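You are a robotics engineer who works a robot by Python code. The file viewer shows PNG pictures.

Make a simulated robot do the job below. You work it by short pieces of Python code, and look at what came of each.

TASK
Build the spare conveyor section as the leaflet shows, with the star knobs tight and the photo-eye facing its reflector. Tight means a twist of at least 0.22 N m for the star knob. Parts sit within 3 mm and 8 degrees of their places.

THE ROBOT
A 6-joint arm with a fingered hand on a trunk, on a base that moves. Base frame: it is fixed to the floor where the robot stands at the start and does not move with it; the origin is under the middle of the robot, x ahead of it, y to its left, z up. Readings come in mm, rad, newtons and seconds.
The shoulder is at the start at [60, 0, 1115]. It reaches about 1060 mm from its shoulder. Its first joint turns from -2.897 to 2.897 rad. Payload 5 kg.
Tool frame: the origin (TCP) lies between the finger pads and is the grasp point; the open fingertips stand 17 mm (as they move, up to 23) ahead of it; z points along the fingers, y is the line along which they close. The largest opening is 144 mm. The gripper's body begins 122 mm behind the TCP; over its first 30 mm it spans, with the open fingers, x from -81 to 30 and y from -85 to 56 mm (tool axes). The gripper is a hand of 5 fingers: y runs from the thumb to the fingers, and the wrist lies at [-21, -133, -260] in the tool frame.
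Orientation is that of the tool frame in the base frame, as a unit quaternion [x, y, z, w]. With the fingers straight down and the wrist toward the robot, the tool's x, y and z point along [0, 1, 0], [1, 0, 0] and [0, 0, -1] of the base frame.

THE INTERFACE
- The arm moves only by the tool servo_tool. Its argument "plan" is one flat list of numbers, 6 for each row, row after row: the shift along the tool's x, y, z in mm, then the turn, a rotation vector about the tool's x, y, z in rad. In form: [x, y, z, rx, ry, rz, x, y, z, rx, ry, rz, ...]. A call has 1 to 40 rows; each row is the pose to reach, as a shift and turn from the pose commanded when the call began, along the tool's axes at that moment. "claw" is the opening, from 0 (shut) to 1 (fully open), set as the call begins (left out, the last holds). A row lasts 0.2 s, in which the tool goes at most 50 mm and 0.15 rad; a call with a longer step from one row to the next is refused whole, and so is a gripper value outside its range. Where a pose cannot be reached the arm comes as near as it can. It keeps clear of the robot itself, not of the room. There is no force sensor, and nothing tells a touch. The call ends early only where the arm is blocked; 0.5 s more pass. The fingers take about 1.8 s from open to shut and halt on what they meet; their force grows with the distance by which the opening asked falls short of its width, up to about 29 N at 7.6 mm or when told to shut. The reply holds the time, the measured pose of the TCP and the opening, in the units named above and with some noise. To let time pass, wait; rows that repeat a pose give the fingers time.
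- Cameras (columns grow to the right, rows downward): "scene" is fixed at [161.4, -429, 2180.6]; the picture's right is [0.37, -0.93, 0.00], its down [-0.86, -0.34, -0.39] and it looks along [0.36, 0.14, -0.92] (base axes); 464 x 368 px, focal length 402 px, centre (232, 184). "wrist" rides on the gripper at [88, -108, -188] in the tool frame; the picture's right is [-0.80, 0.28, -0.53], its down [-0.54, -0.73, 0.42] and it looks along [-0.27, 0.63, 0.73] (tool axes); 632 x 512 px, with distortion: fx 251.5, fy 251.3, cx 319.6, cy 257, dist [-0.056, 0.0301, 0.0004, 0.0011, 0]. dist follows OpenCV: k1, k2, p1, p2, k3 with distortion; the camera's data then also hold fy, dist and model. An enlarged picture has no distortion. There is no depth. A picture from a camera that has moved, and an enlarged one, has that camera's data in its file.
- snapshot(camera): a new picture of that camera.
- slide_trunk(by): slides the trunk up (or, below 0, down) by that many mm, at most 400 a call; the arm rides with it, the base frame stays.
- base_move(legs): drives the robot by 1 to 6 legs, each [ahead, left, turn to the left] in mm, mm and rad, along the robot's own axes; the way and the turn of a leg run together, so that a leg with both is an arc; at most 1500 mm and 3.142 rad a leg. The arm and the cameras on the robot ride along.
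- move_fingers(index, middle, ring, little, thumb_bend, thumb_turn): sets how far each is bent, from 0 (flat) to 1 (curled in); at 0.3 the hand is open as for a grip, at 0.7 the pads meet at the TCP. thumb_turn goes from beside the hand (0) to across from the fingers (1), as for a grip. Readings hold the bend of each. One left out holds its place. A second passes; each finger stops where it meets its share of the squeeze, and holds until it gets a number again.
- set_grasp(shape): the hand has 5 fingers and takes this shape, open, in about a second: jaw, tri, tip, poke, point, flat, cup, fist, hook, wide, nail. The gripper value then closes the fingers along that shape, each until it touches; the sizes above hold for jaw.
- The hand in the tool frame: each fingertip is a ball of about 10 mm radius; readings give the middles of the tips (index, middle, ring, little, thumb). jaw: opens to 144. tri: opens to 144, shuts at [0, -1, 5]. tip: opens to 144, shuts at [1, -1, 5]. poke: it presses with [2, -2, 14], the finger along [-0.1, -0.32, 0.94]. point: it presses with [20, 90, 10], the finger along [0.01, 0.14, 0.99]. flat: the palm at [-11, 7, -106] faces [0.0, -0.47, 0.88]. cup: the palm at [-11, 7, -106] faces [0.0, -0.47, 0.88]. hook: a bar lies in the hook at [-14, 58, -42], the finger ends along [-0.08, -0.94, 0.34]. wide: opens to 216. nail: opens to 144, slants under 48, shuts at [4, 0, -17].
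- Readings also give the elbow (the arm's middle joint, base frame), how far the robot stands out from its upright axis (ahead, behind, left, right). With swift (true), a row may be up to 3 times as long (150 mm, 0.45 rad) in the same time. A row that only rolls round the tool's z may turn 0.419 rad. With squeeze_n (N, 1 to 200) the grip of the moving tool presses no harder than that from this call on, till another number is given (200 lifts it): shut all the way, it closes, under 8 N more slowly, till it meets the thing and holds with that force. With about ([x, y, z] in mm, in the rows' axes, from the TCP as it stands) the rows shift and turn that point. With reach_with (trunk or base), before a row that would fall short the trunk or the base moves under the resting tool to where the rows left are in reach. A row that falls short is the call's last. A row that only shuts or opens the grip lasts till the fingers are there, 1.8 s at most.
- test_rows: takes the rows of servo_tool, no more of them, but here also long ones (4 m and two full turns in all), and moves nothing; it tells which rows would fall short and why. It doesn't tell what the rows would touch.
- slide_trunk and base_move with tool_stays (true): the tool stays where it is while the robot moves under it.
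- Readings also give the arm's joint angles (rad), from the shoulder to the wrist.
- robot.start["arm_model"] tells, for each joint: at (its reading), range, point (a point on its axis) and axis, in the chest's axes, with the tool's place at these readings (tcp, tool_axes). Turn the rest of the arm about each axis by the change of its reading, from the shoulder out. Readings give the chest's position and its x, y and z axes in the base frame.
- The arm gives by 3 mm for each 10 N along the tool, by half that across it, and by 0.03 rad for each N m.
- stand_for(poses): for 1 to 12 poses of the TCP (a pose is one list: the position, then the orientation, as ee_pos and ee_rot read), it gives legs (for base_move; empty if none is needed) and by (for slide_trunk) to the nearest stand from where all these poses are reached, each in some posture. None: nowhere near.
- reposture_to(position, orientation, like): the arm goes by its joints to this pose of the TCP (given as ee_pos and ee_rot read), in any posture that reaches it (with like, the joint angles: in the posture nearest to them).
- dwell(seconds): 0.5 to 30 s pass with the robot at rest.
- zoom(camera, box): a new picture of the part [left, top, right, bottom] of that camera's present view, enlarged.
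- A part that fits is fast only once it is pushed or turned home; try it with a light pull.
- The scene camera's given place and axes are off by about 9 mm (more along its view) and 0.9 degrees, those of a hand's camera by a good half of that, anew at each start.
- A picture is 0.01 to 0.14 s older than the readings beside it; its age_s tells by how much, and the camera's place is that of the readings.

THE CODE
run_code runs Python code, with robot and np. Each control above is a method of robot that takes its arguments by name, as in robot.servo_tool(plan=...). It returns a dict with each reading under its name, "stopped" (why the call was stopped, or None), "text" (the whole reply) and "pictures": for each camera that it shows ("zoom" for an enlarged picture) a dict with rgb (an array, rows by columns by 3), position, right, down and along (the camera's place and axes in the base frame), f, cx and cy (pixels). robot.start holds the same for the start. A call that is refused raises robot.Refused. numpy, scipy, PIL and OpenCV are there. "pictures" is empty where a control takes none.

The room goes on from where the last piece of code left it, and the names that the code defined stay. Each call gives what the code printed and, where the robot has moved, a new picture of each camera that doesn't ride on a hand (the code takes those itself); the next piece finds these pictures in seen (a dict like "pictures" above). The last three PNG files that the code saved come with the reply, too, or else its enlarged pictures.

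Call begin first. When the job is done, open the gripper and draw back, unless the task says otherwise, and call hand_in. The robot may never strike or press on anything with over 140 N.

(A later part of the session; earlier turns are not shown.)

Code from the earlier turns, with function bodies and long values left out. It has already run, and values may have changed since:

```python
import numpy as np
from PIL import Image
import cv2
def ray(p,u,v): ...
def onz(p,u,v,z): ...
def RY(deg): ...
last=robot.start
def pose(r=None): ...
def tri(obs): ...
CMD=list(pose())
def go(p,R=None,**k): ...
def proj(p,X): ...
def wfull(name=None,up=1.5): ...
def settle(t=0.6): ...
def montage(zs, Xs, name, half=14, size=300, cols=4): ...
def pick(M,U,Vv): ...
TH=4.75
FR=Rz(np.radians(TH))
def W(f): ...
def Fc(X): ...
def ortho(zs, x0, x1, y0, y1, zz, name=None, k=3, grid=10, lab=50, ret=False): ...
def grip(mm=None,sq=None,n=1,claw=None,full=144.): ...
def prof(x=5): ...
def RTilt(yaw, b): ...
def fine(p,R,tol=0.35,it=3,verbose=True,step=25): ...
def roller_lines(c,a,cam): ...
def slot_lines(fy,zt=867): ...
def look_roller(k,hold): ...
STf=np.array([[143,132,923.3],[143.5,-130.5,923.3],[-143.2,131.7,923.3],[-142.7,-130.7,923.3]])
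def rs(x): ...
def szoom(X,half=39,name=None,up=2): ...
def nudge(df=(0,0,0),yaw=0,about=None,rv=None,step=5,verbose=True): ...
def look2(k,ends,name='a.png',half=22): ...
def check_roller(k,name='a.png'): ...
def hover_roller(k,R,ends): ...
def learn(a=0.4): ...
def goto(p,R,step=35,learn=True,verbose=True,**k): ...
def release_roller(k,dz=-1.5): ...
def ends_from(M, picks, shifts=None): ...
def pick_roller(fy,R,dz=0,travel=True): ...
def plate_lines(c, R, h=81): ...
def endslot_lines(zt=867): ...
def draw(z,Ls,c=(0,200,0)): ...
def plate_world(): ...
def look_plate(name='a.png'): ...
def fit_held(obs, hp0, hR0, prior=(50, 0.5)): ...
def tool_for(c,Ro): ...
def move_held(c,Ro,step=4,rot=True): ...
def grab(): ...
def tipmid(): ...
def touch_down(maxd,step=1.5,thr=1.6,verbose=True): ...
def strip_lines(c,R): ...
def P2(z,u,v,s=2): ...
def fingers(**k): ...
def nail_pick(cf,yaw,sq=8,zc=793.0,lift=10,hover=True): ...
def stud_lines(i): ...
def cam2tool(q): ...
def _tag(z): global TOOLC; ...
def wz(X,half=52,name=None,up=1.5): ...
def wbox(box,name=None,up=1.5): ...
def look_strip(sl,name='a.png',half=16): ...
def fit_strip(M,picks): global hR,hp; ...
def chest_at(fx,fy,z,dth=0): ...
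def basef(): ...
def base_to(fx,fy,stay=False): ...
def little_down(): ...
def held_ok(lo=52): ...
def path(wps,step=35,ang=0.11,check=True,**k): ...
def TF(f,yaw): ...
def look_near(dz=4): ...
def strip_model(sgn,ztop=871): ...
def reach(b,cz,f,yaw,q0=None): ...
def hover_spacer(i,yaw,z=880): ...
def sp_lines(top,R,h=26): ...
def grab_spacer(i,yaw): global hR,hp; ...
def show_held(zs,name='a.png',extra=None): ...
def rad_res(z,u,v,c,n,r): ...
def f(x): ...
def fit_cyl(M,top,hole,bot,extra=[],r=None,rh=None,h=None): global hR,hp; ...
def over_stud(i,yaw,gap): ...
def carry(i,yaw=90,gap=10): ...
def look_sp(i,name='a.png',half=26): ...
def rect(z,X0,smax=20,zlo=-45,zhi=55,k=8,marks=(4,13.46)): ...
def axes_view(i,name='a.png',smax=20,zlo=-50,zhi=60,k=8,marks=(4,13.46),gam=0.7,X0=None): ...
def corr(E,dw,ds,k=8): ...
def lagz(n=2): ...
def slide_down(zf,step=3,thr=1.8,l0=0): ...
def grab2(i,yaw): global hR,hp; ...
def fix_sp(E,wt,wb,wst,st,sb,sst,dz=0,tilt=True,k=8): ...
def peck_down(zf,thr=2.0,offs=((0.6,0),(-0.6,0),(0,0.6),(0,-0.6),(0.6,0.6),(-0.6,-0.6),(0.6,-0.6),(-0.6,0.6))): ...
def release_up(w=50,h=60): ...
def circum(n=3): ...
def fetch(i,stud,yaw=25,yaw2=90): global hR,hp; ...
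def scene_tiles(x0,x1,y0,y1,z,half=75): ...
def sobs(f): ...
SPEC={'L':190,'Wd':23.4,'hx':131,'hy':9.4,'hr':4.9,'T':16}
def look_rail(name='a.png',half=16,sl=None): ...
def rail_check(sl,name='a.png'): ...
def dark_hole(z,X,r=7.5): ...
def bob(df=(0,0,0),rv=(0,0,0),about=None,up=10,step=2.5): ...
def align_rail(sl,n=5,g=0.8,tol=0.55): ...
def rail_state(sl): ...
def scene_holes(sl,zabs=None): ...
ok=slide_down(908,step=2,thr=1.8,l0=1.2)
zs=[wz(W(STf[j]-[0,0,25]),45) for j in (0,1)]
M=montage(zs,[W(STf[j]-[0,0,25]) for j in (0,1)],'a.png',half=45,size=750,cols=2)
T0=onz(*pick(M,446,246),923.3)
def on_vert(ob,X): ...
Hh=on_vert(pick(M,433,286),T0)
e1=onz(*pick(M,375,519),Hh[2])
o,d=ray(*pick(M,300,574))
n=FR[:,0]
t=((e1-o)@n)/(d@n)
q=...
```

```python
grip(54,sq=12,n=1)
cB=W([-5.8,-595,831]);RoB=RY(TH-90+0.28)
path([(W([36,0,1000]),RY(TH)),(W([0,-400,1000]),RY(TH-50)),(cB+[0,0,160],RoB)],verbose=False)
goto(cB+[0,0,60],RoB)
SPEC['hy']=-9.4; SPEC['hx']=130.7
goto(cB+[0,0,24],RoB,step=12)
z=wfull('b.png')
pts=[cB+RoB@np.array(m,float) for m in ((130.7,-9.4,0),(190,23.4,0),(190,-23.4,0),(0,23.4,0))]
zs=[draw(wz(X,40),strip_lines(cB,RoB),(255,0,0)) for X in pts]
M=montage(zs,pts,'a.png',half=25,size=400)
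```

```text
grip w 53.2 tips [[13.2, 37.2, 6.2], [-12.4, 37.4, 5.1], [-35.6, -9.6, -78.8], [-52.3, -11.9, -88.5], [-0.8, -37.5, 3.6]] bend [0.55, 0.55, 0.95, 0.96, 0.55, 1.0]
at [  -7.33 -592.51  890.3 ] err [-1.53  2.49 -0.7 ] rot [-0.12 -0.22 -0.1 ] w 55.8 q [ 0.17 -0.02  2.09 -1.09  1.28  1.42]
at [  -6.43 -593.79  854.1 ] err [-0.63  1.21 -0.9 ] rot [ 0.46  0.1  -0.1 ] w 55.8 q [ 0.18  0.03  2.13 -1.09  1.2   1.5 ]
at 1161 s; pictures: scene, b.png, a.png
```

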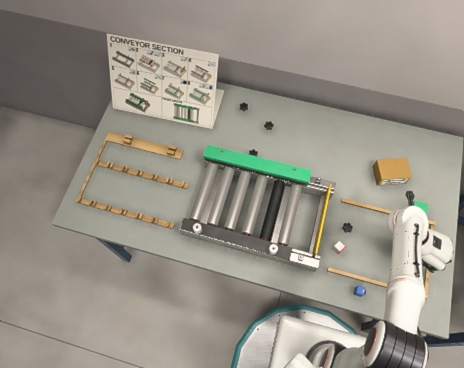

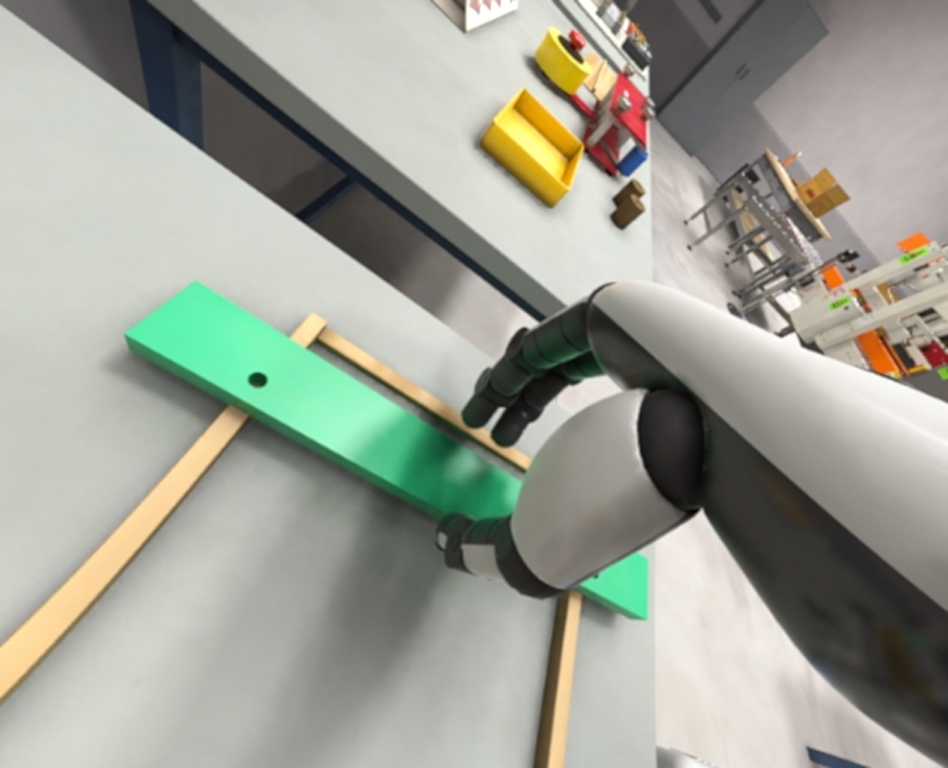

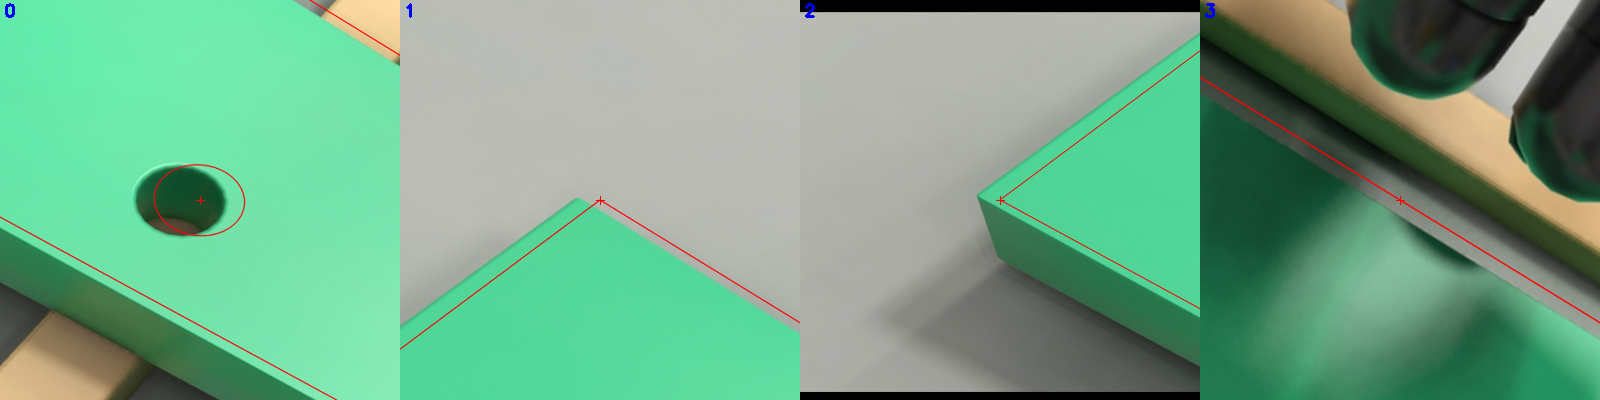

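```python
cB=W([-3.9,-593.7,831])
goto(cB+FR@[0,1.0,-3],RoB,step=5,learn=False)
grip(0,sq=12,n=3); settle(0.5)
p,Rt=pose(); hp=Rt.T@(cB-p); hR=Rt.T@RoB; print(hp)
nudge([0,0,15],step=3); print(last['fingertips'])
M=look_rail()
```

```text
at [  -3.87 -593.1   828.1 ] err [ 0.03 -0.4   0.1 ] rot [-0.12 -0.11 -0.1 ] w 55.8 q [ 0.17  0.07  2.15 -1.11  1.15  1.59]
grip w 43.7 tips [[11.9, 31.5, 6.0], [-11.5, 31.2, 5.2], [-35.7, -9.2, -90.8], [-51.6, -8.8, -99.5], [-0.3, -31.3, 3.9]] bend [0.58, 0.59, 1.0, 1.0, 0.58, 1.0]
[-0.12  0.5  -2.9 ]
moved [ 0.5  -1.25 14.5 ] [0. 0. 0.] at [  -3.28 -594.45  842.6 ] lag [ 0.62 -1.75 -0.4 ] w 42.7
[[11.9, 31.5, 6.0], [-11.5, 31.2, 5.2], [-35.5, -5.7, -92.6], [-52.8, -8.2, -99.7], [-0.3, -31.3, 3.9]]
holes [ 126.91 -584.8   846.4 ] [-134.48 -586.12  846.51]
at 1167 s; pictures: scene, a.png
```

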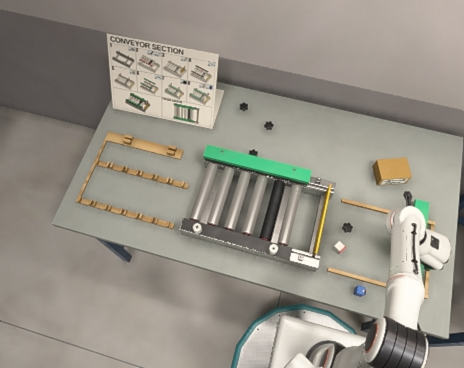

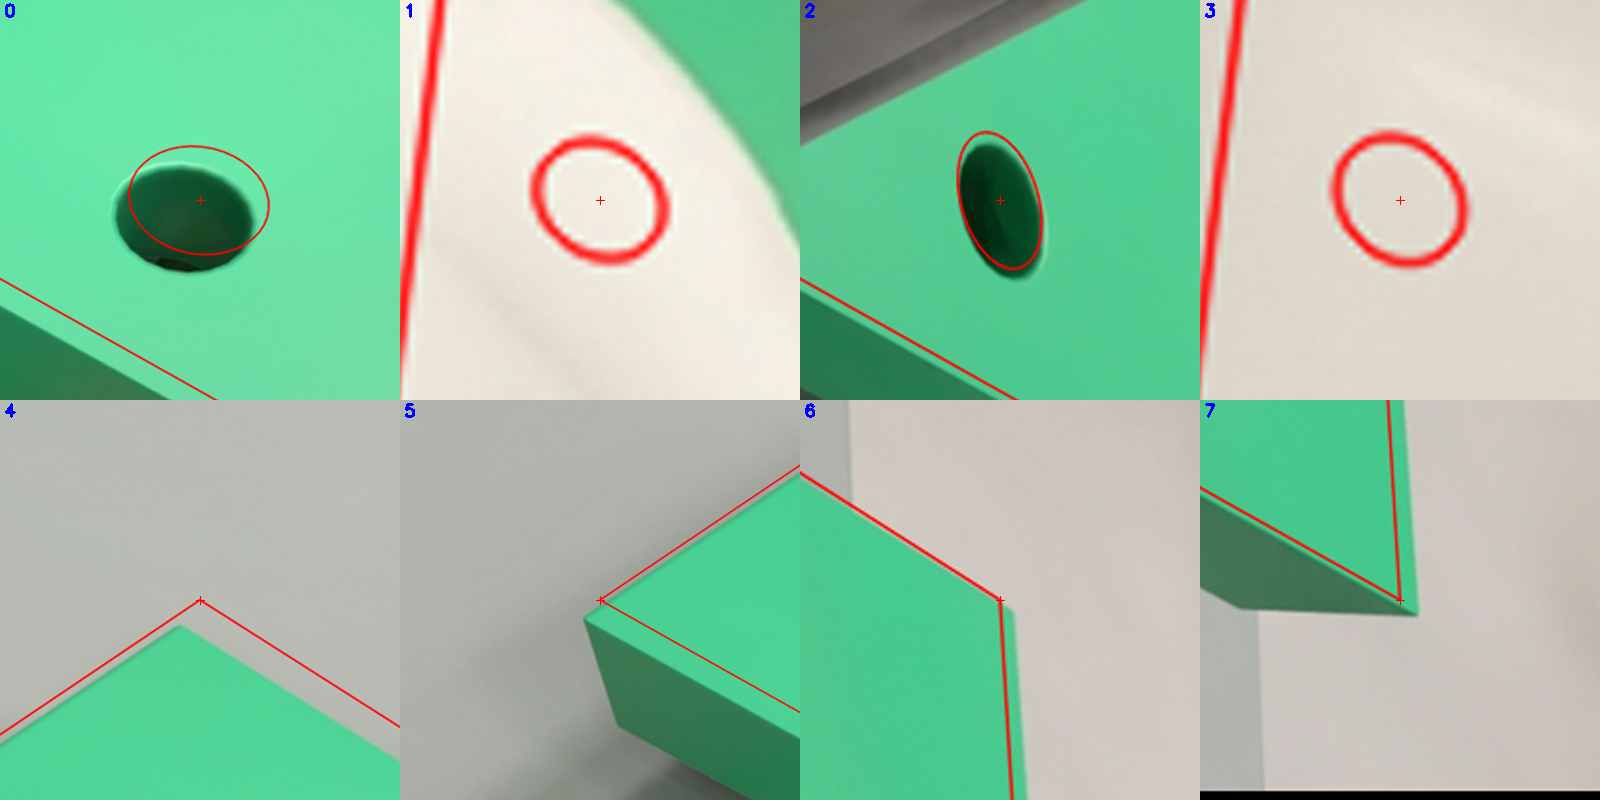

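```python
H=fit_strip(M,[(184,217),(1002,211),(179,626),(583,618),(1014,611),(1418,616)])
p0=pose()[0]
path([(np.r_[p0[:2],990],CMD[1])],step=12,verbose=False); held_ok(57)
tgt=TF([-143+9.4,0.4,985],0)
path([(W([0,-450,990]),RY(TH-55)),(W([-40,-200,990]),RY(TH-15)),tgt],step=16,ang=0.05); held_ok(57)
goto(*TF([-143+9.4,0.4,950],0),step=6)
M=look_rail()
```

```text
res [-0.26 -0.08  0.27  0.07  0.21 -0.11  0.02  0.17 -0.14 -0.03 -0.05 -0.06]
held [ 0.48 -0.71 -2.53] [ 0.61 -0.7  -0.1 ]
holes [array([ 127.5 , -583.57,  844.76]), array([-133.88, -584.92,  847.56])] roll -0.49663439433595286
gap 62.8
t 1180.6 p [ 489.2 -284.9  983. ] yaw 4.3 err [ 0.16 -0.23  0.53] [-0.23 -0.07 -0.35] w 40.2 q [-1.13 -0.1   1.94 -1.04  1.29  1.05] chest z 957.5 
gap 63.3
at [-132.97   -2.08  947.5 ] err [-0.1  -2.03  0.03] rot [ 0.01  0.02 -0.35] w 42.3 q [-1.13 -0.08  2.01 -1.04  1.21  1.15]
holes [-142.68  130.5   949.64] [-143.71 -130.9   949.92]
at 1183 s; pictures: scene, a.png
```

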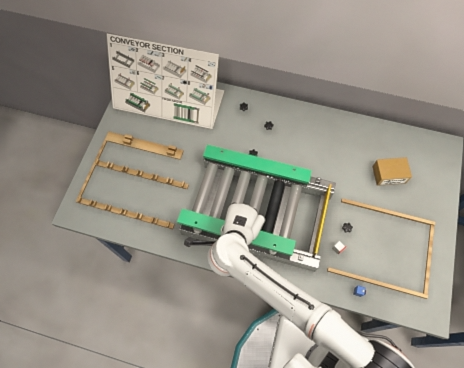

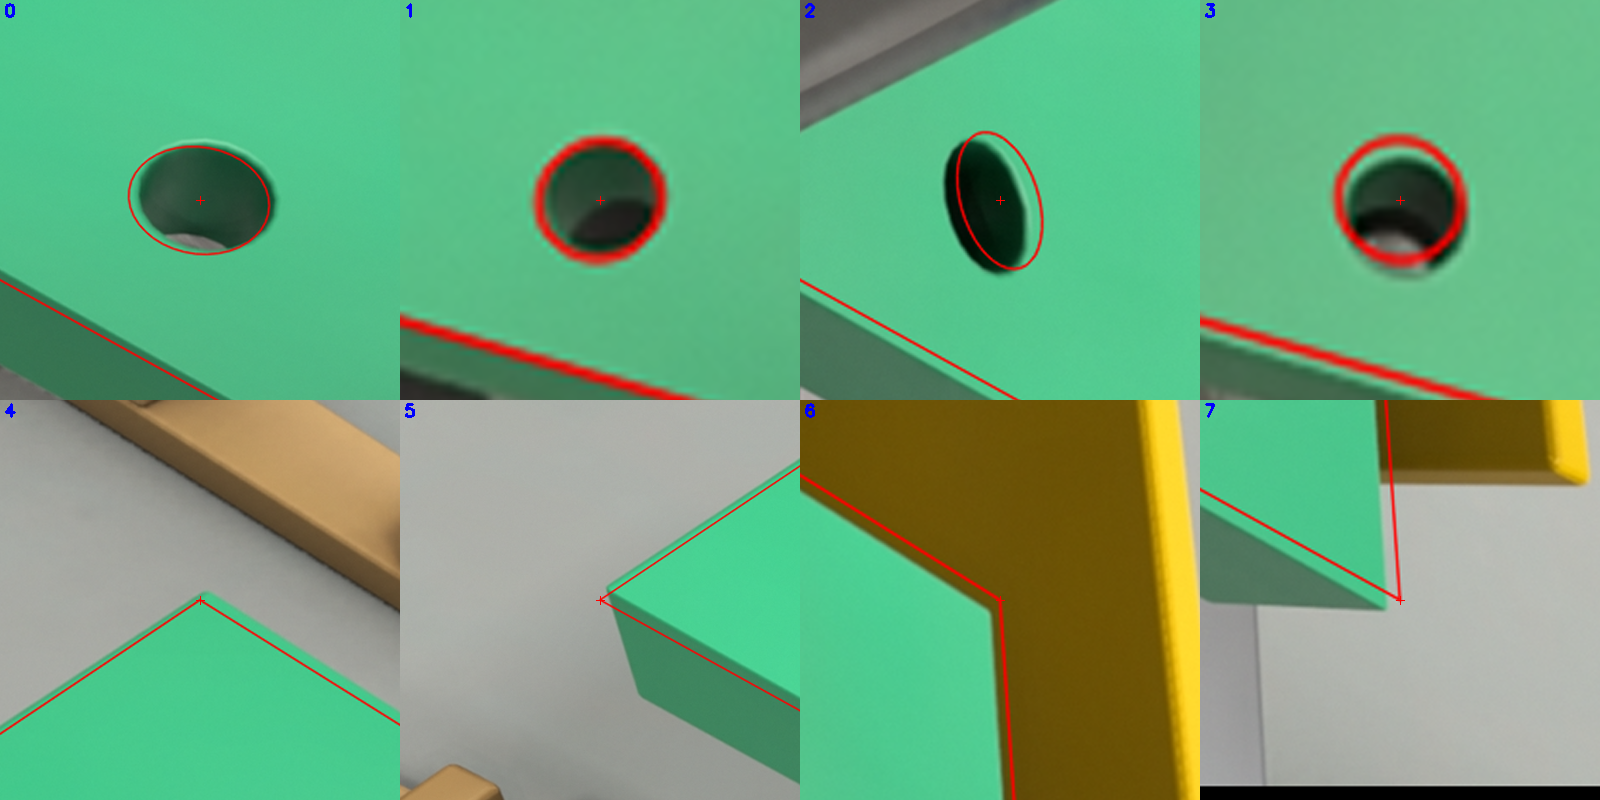

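```python
H=fit_strip(M,[(207,194),(986,205),(206,592),(607,589),(991,610),(1386,610)])
STf[2][:2]=[-143.3,130.8]; STf[3][:2]=[-142.6,-131.6]
c,R=plate_world(); nrm=-R[:,2]@FR; rv=np.degrees([nrm[1],-nrm[0],0]); print(rv,c[2])
ZOFF=-1.5
bob([0,0,944.5-c[2]],rv=rv,about=c)
print(align_rail((2,3),g=0.7))
M=look_rail()
```

```text
res [-0.28 -0.06  0.27  0.09  0.19 -0.09  0.    0.12 -0.11  0.03 -0.06 -0.1 ]
held [ 0.57 -0.62 -2.14] [ 0.33 -0.5   0.14]
holes [array([-142.03,  130.63,  949.67]), array([-144.18, -130.76,  949.02])] roll 0.3310212738971556
[-0.21  0.26  0.  ] 949.6384603314434
hole-stud [ 0.64 -0.48] z 943.7 r 4.6 | hole-stud [-2.14 -0.11] z 944.5 r 4.7 | [13.0, 30.8, 6.2] [-12.9, 31.3, 4.8]
hole-stud [ 0.71 -0.58] z 942.0 r 4.6 | hole-stud [ 0.61 -0.48] z 942.4 r 4.7 | [13.0, 30.8, 6.2] [-12.9, 31.3, 4.8]
hole-stud [ 0.57 -0.28] z 943.1 r 4.6 | hole-stud [0.46 0.19] z 943.5 r 4.7 | [13.0, 30.8, 6.2] [-12.9, 31.3, 4.8]
hole-stud [-0.82  1.11] z 943.3 r 4.6 | hole-stud [-1.88  1.41] z 943.4 r 4.7 | [13.0, 30.8, 6.2] [-12.9, 31.3, 4.8]
hole-stud [-1.4  -0.09] z 942.9 r 4.6 | hole-stud [1.51 0.11] z 943.8 r 4.6 | [13.5, 30.6, 5.9] [-12.9, 31.3, 4.8]
hole-stud [-0.71 -0.75] z 941.6 r 4.6 | hole-stud [ 1.55 -0.83] z 942.4 r 4.7 | [13.5, 30.6, 5.9] [-12.9, 31.3, 4.8]
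False
holes [-141.45  130.07  943.47] [-141.4  -131.33  944.18]
at 1198 s; pictures: scene, a.png
```

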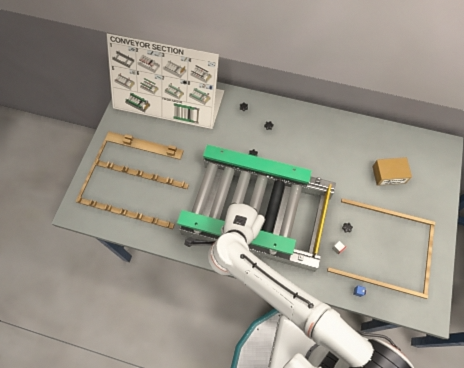

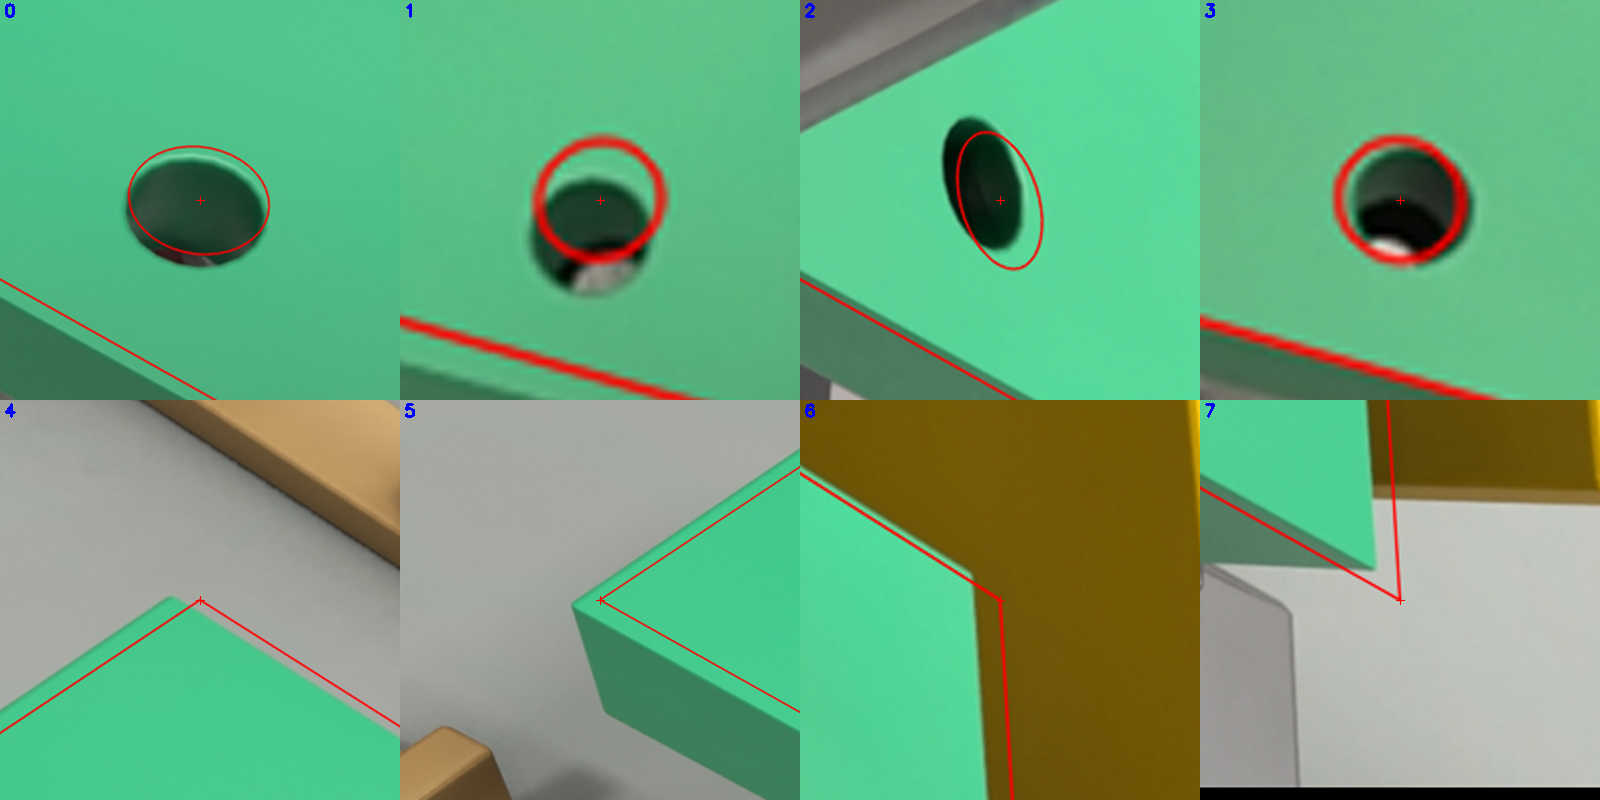

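```python
def align_rail(sl,n=8,g=0.7,tol=0.8):
    for k in range(n):
        D=scene_holes(sl); m=D.mean(0); dy=D[0,0]-D[1,0]; yaw=np.degrees(dy/262)
        if abs(m[1])<0.55 and np.abs(D[:,0]).max()<tol: return True
        c,R=plate_world()
        bob([-g*m[0],-g*m[1],0],rv=[0,0,g*yaw if abs(dy)>1.1 else 0],about=c+R@[0,SPEC['hy'],0],up=6)
    return False
if align_rail((2,3)):
    ok=slide_down(CMD[0][2]-8,step=2,thr=1.8,l0=0.5); print(ok); rail_state((2,3))
M=look_rail()
```

```text
hole-stud [-0.72 -0.76] z 941.6 r 4.6 | hole-stud [ 1.56 -0.85] z 942.4 r 4.7 | [13.5, 30.6, 5.9] [-12.9, 31.3, 4.8]
hole-stud [1.27 0.09] z 941.6 r 4.6 | hole-stud [-1.37 -0.27] z 942.4 r 4.7 | [12.6, 31.5, 5.7] [-12.9, 31.3, 4.8]
hole-stud [0.45 0.69] z 943.2 r 4.6 | hole-stud [-0.06  0.8 ] z 944.1 r 4.7 | [12.6, 31.5, 5.7] [-12.9, 31.3, 4.8]
hole-stud [ 0.11 -0.95] z 942.6 r 4.6 | hole-stud [-0.26 -0.88] z 943.5 r 4.7 | [12.6, 31.5, 5.7] [-12.9, 31.3, 4.8]
hole-stud [-1.02 -0.2 ] z 942.6 r 4.6 | hole-stud [ 1.6  -0.18] z 943.5 r 4.7 | [13.3, 30.4, 5.6] [-12.9, 31.3, 4.8]
hole-stud [ 0.26 -0.07] z 942.0 r 4.6 | hole-stud [ 0.35 -0.03] z 943.6 r 4.7 | [13.3, 30.4, 5.6] [-12.9, 31.3, 4.8]
z 940.3 [ 1.29  0.6  -1.24]; z 938.3 [ 1.07  0.32 -0.24]; z 936.3 [ 0.53 -1.24 -0.54]; z 934.3 [ 0.73 -0.05 -0.14]; 
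True
left hole shift in wrist view [-0.25  0.66] lag [ 0.73 -0.05 -0.14]
hole-stud [0.93 0.19] z 934.0 r 4.7 | hole-stud [-0.73  0.2 ] z 935.6 r 4.8 | [12.5, 31.3, 6.2] [-12.9, 31.3, 4.8]
holes [-140.13  131.19  935.07] [-142.11 -130.2   936.26]
at 1211 s; pictures: scene, a.png
```

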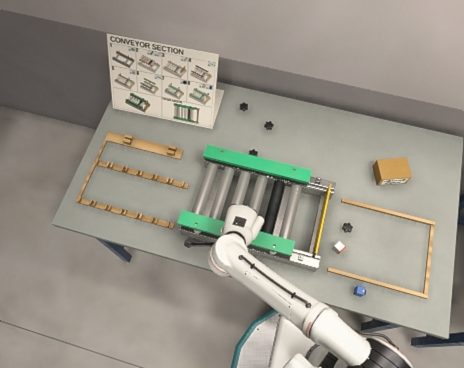

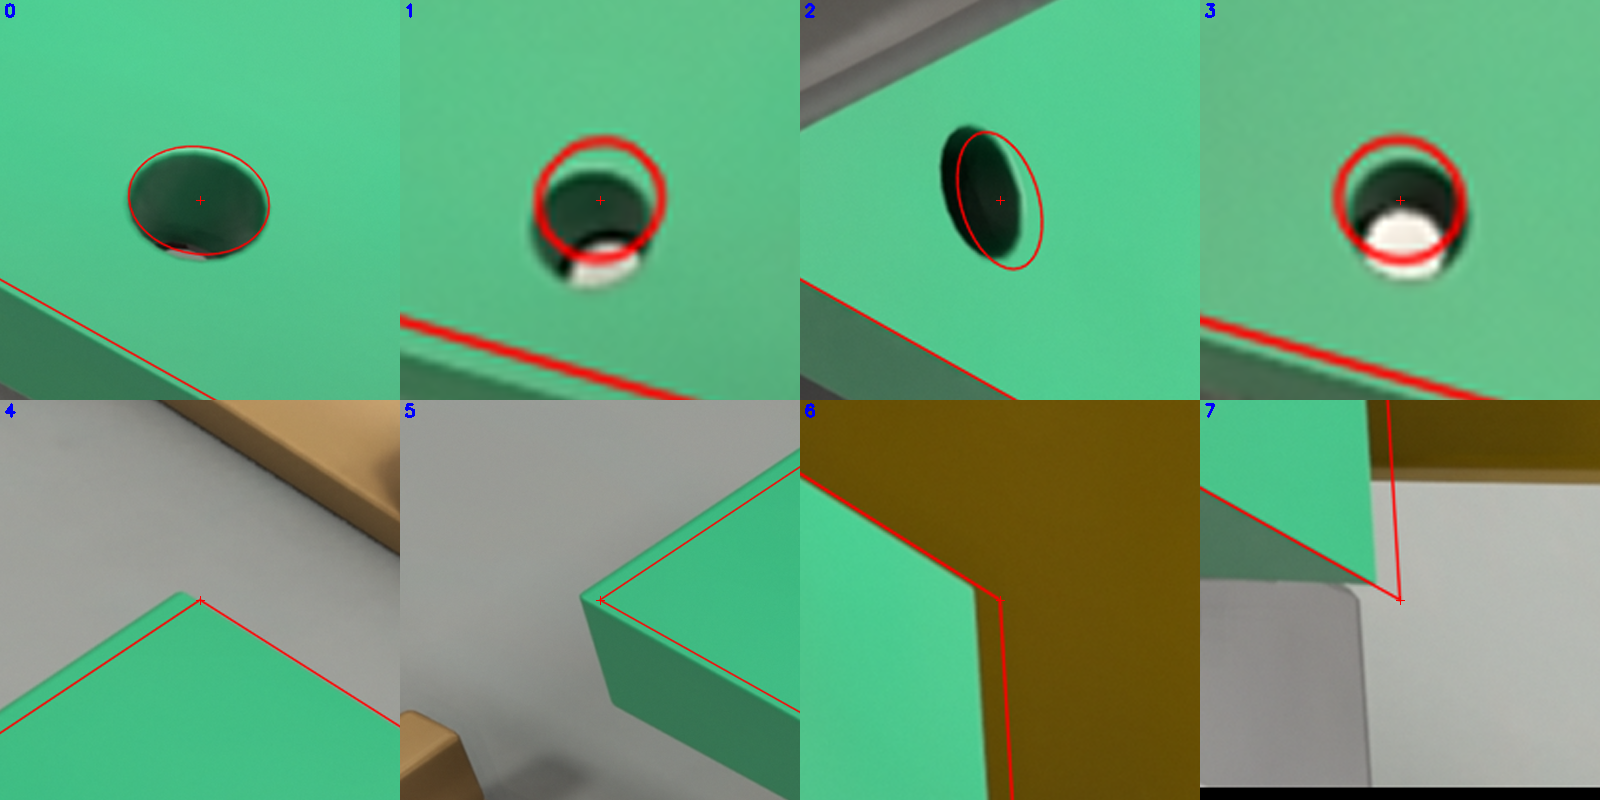

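```python
c,R=plate_world()
nudge([-0.1,-0.2,0],rv=[0,0,0.2],about=c+R@[0,SPEC['hy'],0],step=2); scene_holes((2,3))
ok=slide_down(925,step=2,thr=1.8,l0=0.0); print(ok); rail_state((2,3))
M=look_rail()
```

```text
moved [0. 0. 0.] [0. 0. 0.] at [-132.12   -0.34  934.2 ] lag [ 0.83  0.11 -0.14] w 42.2
hole-stud [0.91 0.2 ] z 934.0 r 4.7 | hole-stud [-0.73  0.22] z 935.6 r 4.7 | [13.3, 31.2, 5.9] [-12.9, 31.3, 4.8]
z 932.3 [ 0.69 -0.38  0.86]; z 930.3 [0.97 0.6  0.16]; z 928.3 [ 1.02 -1.21  0.16]; z 926.3 [ 1.35 -0.83 -0.94]; z 925.0 [ 2.18 -0.6  -0.2 ]; 
True
left hole shift in wrist view [-0.16  0.54] lag [ 2.18 -0.6  -0.2 ]
hole-stud [0.62 0.35] z 924.6 r 4.7 | hole-stud [-1.19  0.46] z 926.2 r 4.7 | [12.7, 31.0, 6.0] [-12.9, 31.3, 4.8]
holes [-140.59  130.67  926.27] [-143.01 -130.71  927.46]
at 1217 s; pictures: scene, a.png
```

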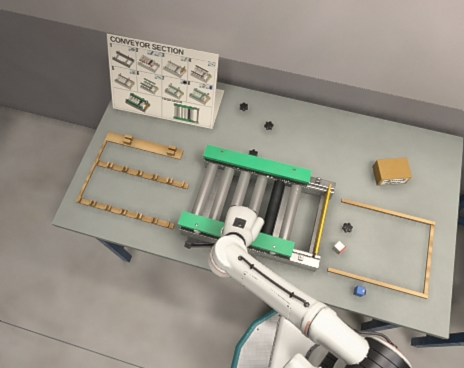

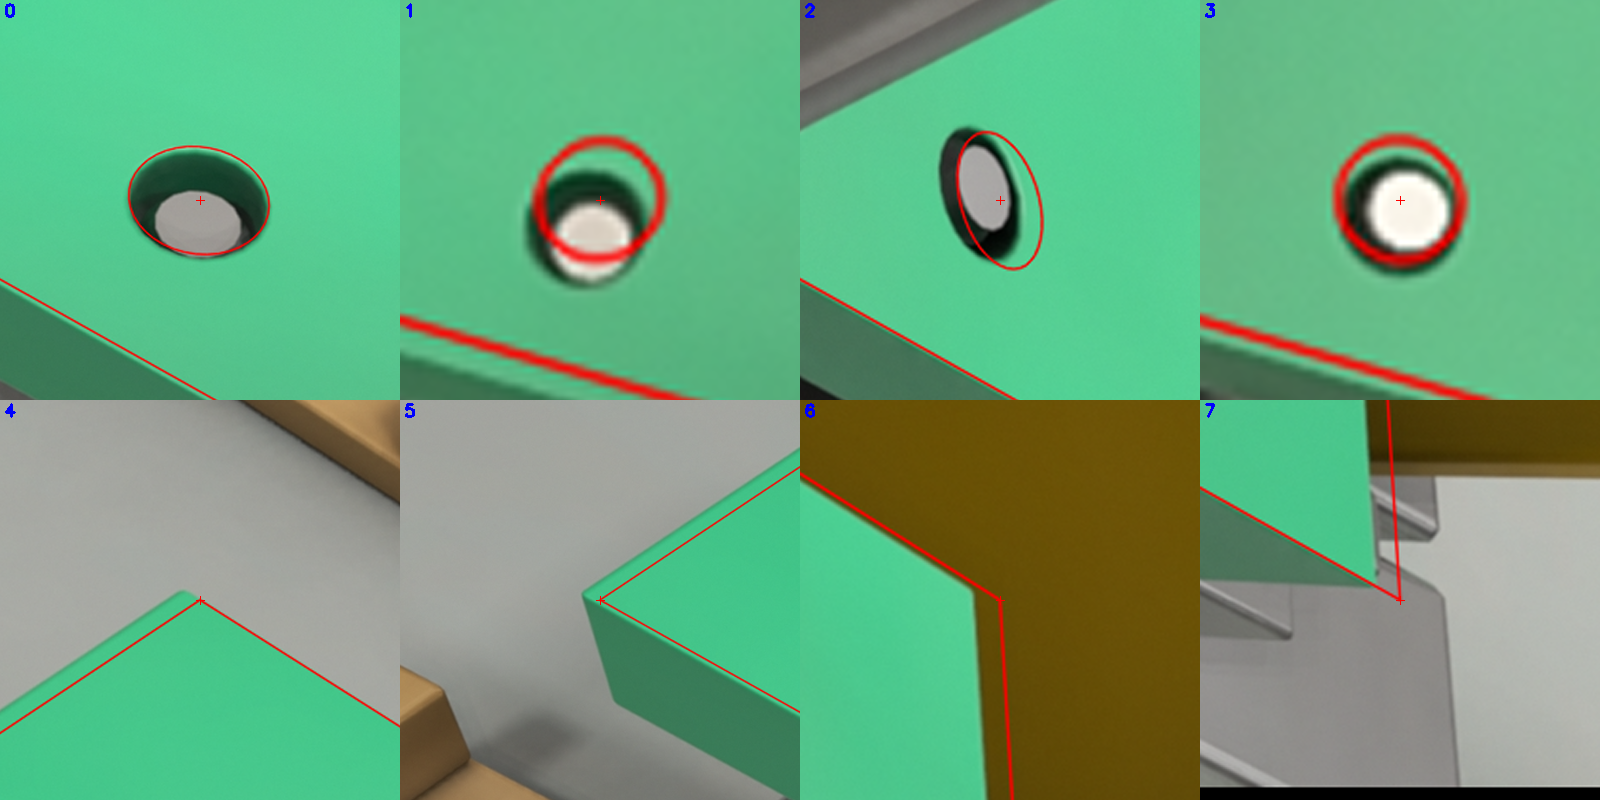

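```python
ok=slide_down(910,step=2,thr=1.8,l0=0.0); print(ok,Fc(plate_world()[0]))
nudge([0,0,2],step=2)
grip(62,sq=12,n=2)
go(CMD[0]+[0,0,60],CMD[1],step=15)
goto(W([-120,-30,975]),RY(TH))
zs=[wz(W(STf[j]-[0,0,15]),45) for j in (2,3)]
M=montage(zs,[W(STf[j]-[0,0,15]) for j in (2,3)],'a.png',half=40,size=750,cols=2)
z=wfull('b.png')
```

```text
z 923.0 [ 1.5  -0.24  0.2 ]; z 921.0 [0.85 0.31 1.1 ]; z 919.0 [ 1.28 -0.09  1.63]; z 917.0 [ 1.03  0.1  -1.2 ]; z 915.0 [1.13 0.09 0.5 ]; contact at cmd z 913.0 lag [2.08 0.64 3.3 ]
False [-131.5     0.82  918.44]
moved [-0.01 -0.1   0.2 ] [-0.08 -0.08 -0.  ] at [-130.88    0.16  916.5 ] lag [2.08 0.61 1.5 ] w 43.0
grip w 62.9 tips [[13.5, 41.2, 5.7], [-13.5, 40.5, 4.9], [-35.2, -10.8, -78.4], [-51.6, -9.6, -89.6], [-0.6, -43.0, 3.4]] bend [0.53, 0.53, 0.95, 0.97, 0.52, 1.0]
t 1229.6 p [ 488.4 -286.5  974.9] yaw 4.5 err [-0.58 -1.42 -0.1 ] [-0.34 -0.18 -0.07] w 63.1 q [-1.13 -0.09  1.95 -1.03  1.28  1.07] chest z 957.5 
at [-120.11  -30.84  974.  ] err [-0.11 -0.84 -1.  ] rot [0.   0.   0.19] w 63.1 q [-1.06 -0.15  2.01 -1.    1.23  1.01]
at 1231 s; pictures: scene, a.png, b.png
```

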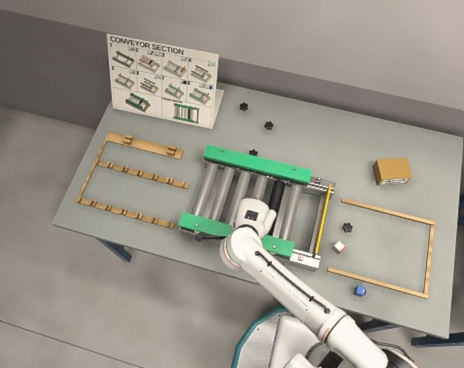

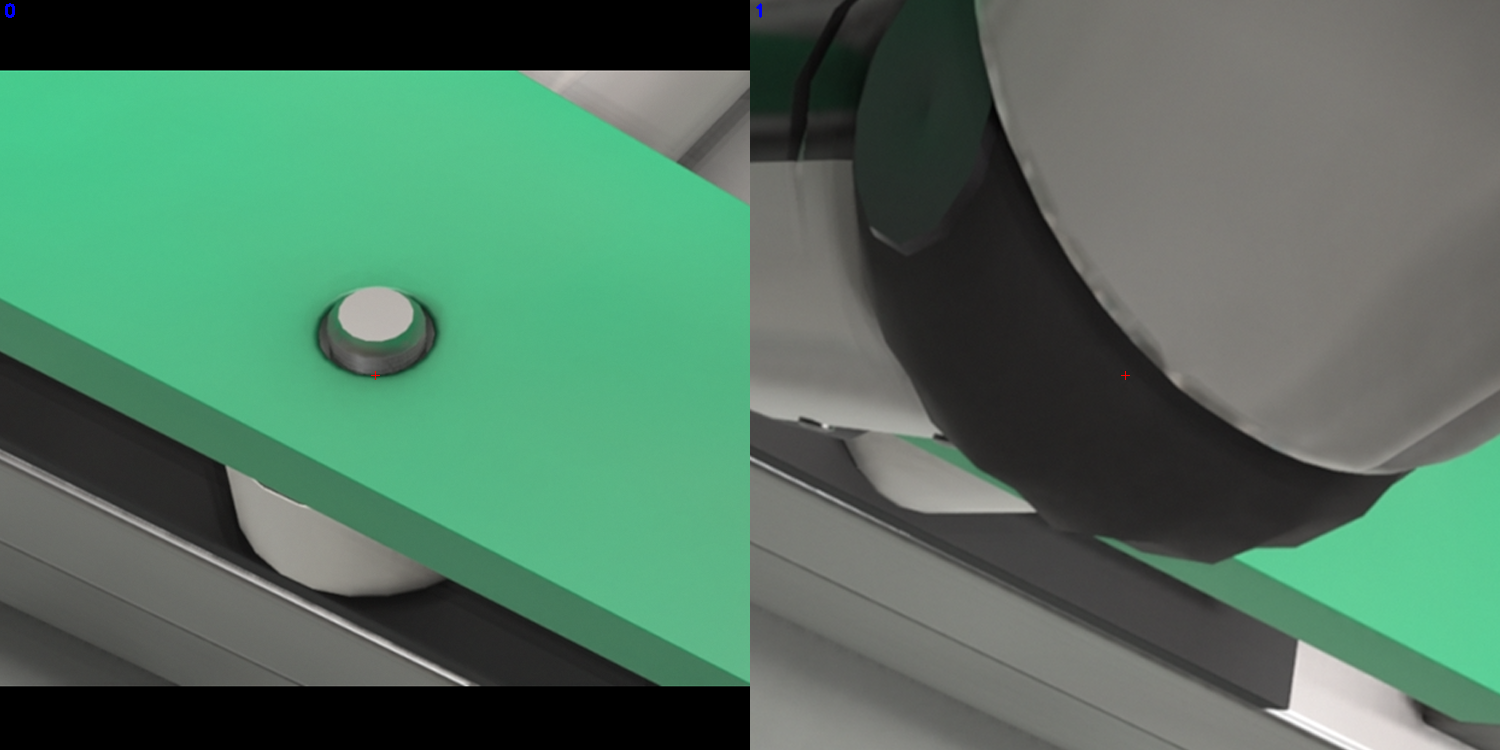

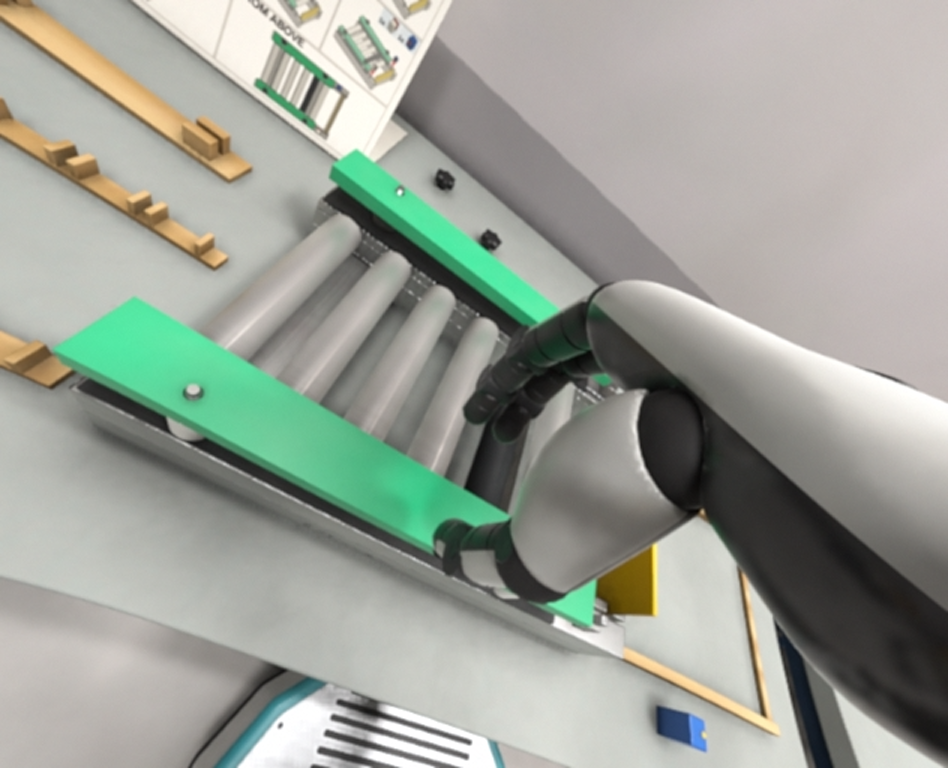

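```python
K=[np.array(k,float) for k in ((22,-362,815),(213,32,815),(350,7,815),(410,125,815))]
path([(W([-100,-100,1000]),RY(TH)),(W([22,-380,1000]),RY(TH+30))],verbose=False)
goto(W([40,-400,900]),RY(TH+30))
za=wz(W(K[0]),24)
zsK=szoom(W(K[0]),20)
goto(W([-20,-470,880]),RY(TH-20)) 
zb=wz(W(K[0]),24)
M=montage([za,zb,zsK],[W(K[0])]*3,'a.png',half=30,size=520,cols=3)
z=wfull('b.png')
```

```text
at [  39.06 -397.68  900.1 ] err [-0.94  2.32  0.1 ] rot [ 0.    0.   -0.03] w 63.1 q [ 0.25 -0.12  2.16  0.46  0.83 -1.41]
at [ -18.55 -470.36  882.6 ] err [ 1.45 -0.36  2.6 ] rot [-0.19 -0.12  0.14] w 63.1 q [ 0.18 -0.37  2.44 -0.4   0.53  0.26]
at 1238 s; pictures: scene, a.png, b.png
```

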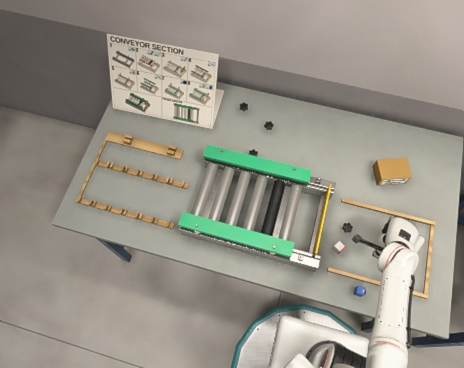

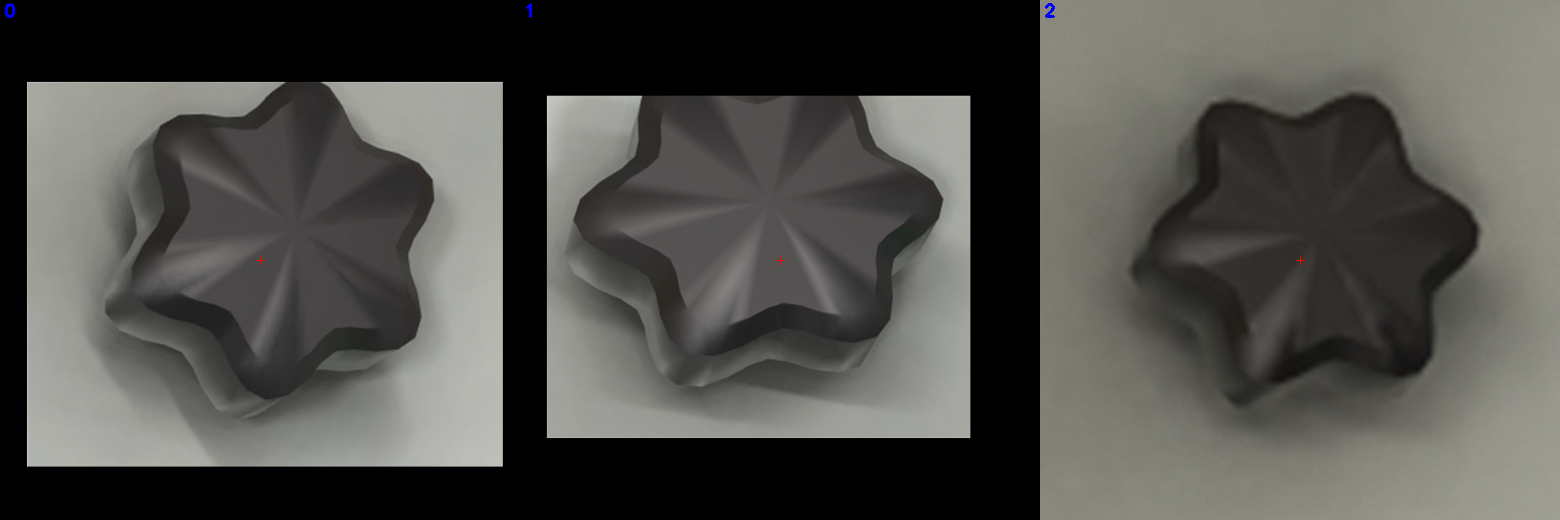

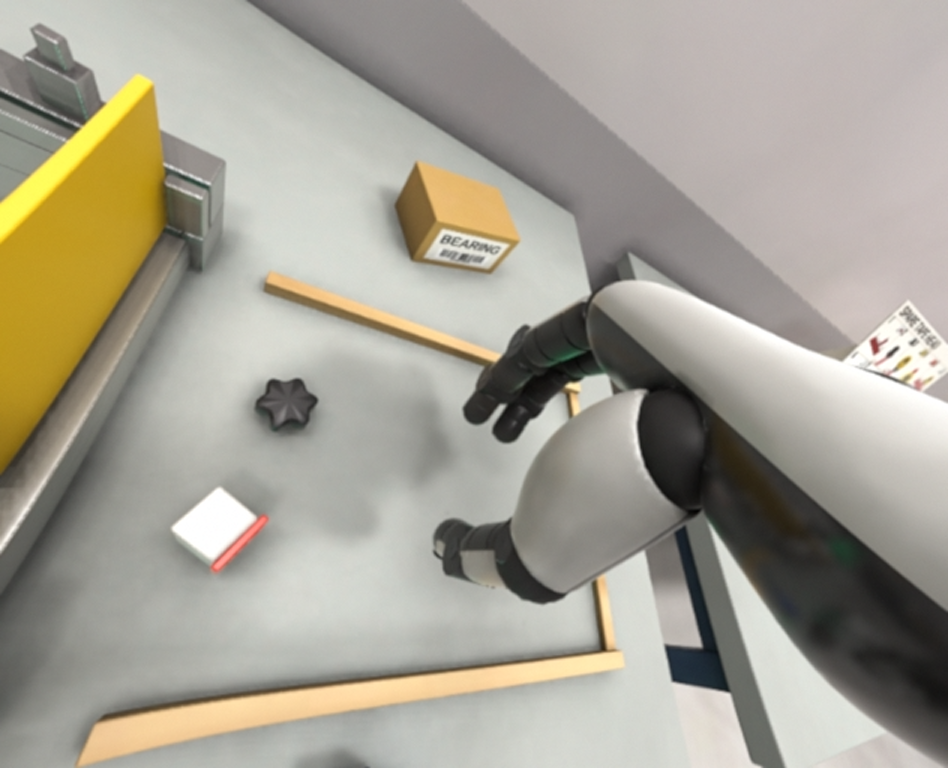

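```python
X,res=tri([pick(M,296,231),pick(M,770,203),pick(M,1319,236)]); print(Fc(X),res); KT=X
for uv in ((305,82),(430,180),(412,345),(270,398),(133,285),(165,122)):
    Y=onz(*pick(M,*uv),X[2]-2)-X; f=Y@FR; print(f, np.hypot(*f[:2]),np.degrees(np.arctan2(f[1],f[0])))
path([(W([-20,-470,930]),RY(TH-20)),(W([60,-520,930]),RY(TH+70))],verbose=False)
goto(W([80,-540,870]),RTilt(TH+80,-22),step=15)
zc=wz(KT-[0,0,10],22)
im,e=rect(zc,KT,25,-32,18,14); Image.fromarray((255*(im/255.)**0.6).astype(np.uint8)).save('a.png'); d=KT-zc['position']; print('elev',np.degrees(np.arctan2(-d[2],np.hypot(*d[:2]))),np.linalg.norm(d))
z=wfull('b.png')
```

```text
[  20.48 -360.52  830.88] [1.42 2.1  0.92]
[11.02 12.6  -2.  ] 16.738818669178254 48.82027398381284
[17.71 -4.47 -2.  ] 18.265617733875125 -14.155197605385563
[  5.21 -18.98  -2.  ] 19.68159603027235 -74.63695811326386
[-11.58 -15.1   -2.  ] 19.02273029931388 -127.48164426301894
[-17.72   2.87  -2.  ] 17.949479119849865 170.7952699340199
[-5.42 16.4  -2.  ] 17.272251529649868 108.28523089470646
at [  80.65 -539.71  869.6 ] err [ 0.65  0.29 -0.4 ] rot [ 0.17 -0.01 -0.24] w 63.1 q [ 0.65  0.62  1.45  0.21  2.03 -2.9 ]
elev 27.337144759005344 376.1688645356391
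at 1245 s; pictures: scene, a.png, b.png
```

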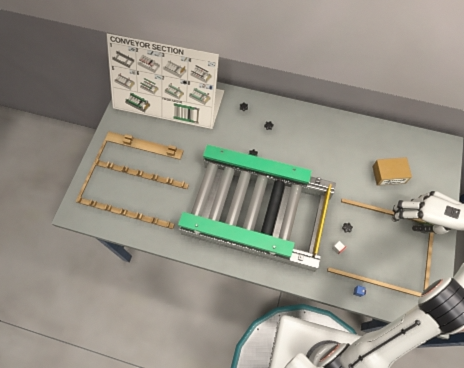

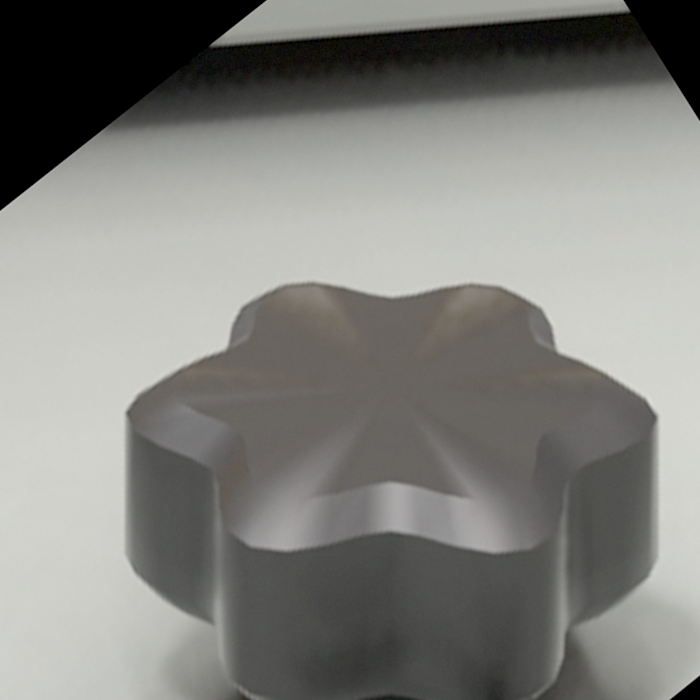

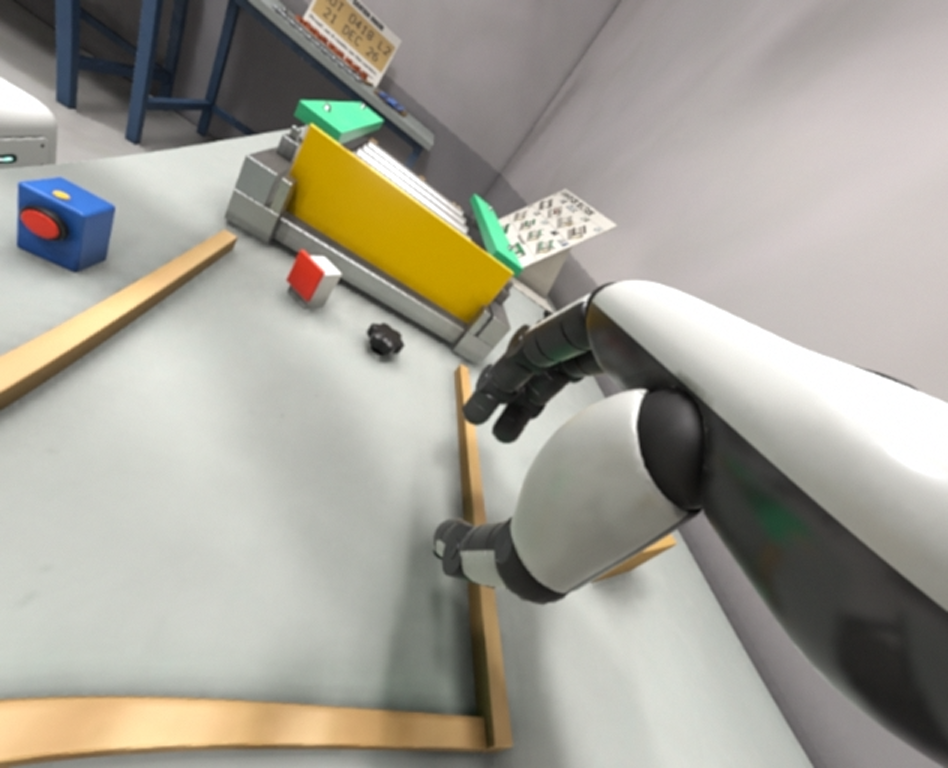

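```python
Xc=KT+e*(392/14-25)+np.array([0,0,18-388/14]); uv=proj(zc,Xc)
X,res=tri([pick(M,296,231),pick(M,770,203),pick(M,1319,236),(zc,*uv)]); print(Fc(X),res); KT=X
zc=wz(KT-[0,0,10],26)
X0=np.r_[onz(zc,*proj(zc,Xc),X[2])[:2],800]
im,e=rect(zc,X0,25,-15,35,14); im=(255*(im/255.)**0.6).astype(np.uint8)
for h in range(0,35,5): cv2.line(im,(0,int((35-h)*14)),(60,int((35-h)*14)),(255,0,0),1); cv2.putText(im,str(h),(62,int((35-h)*14)),0,0.5,(255,0,0),1)
Image.fromarray(im).save('a.png')
ortho(za,X@np.zeros(3)+Fc(X)[0]-25,Fc(X)[0]+25,Fc(X)[1]-25,Fc(X)[1]+25,X[2]-2,'b.png',k=12,grid=5,lab=10)
```

```text
[  24.04 -361.13  821.81] [0.58 2.5  1.77 0.82]
at 1245 s; pictures: a.png, b.png
```

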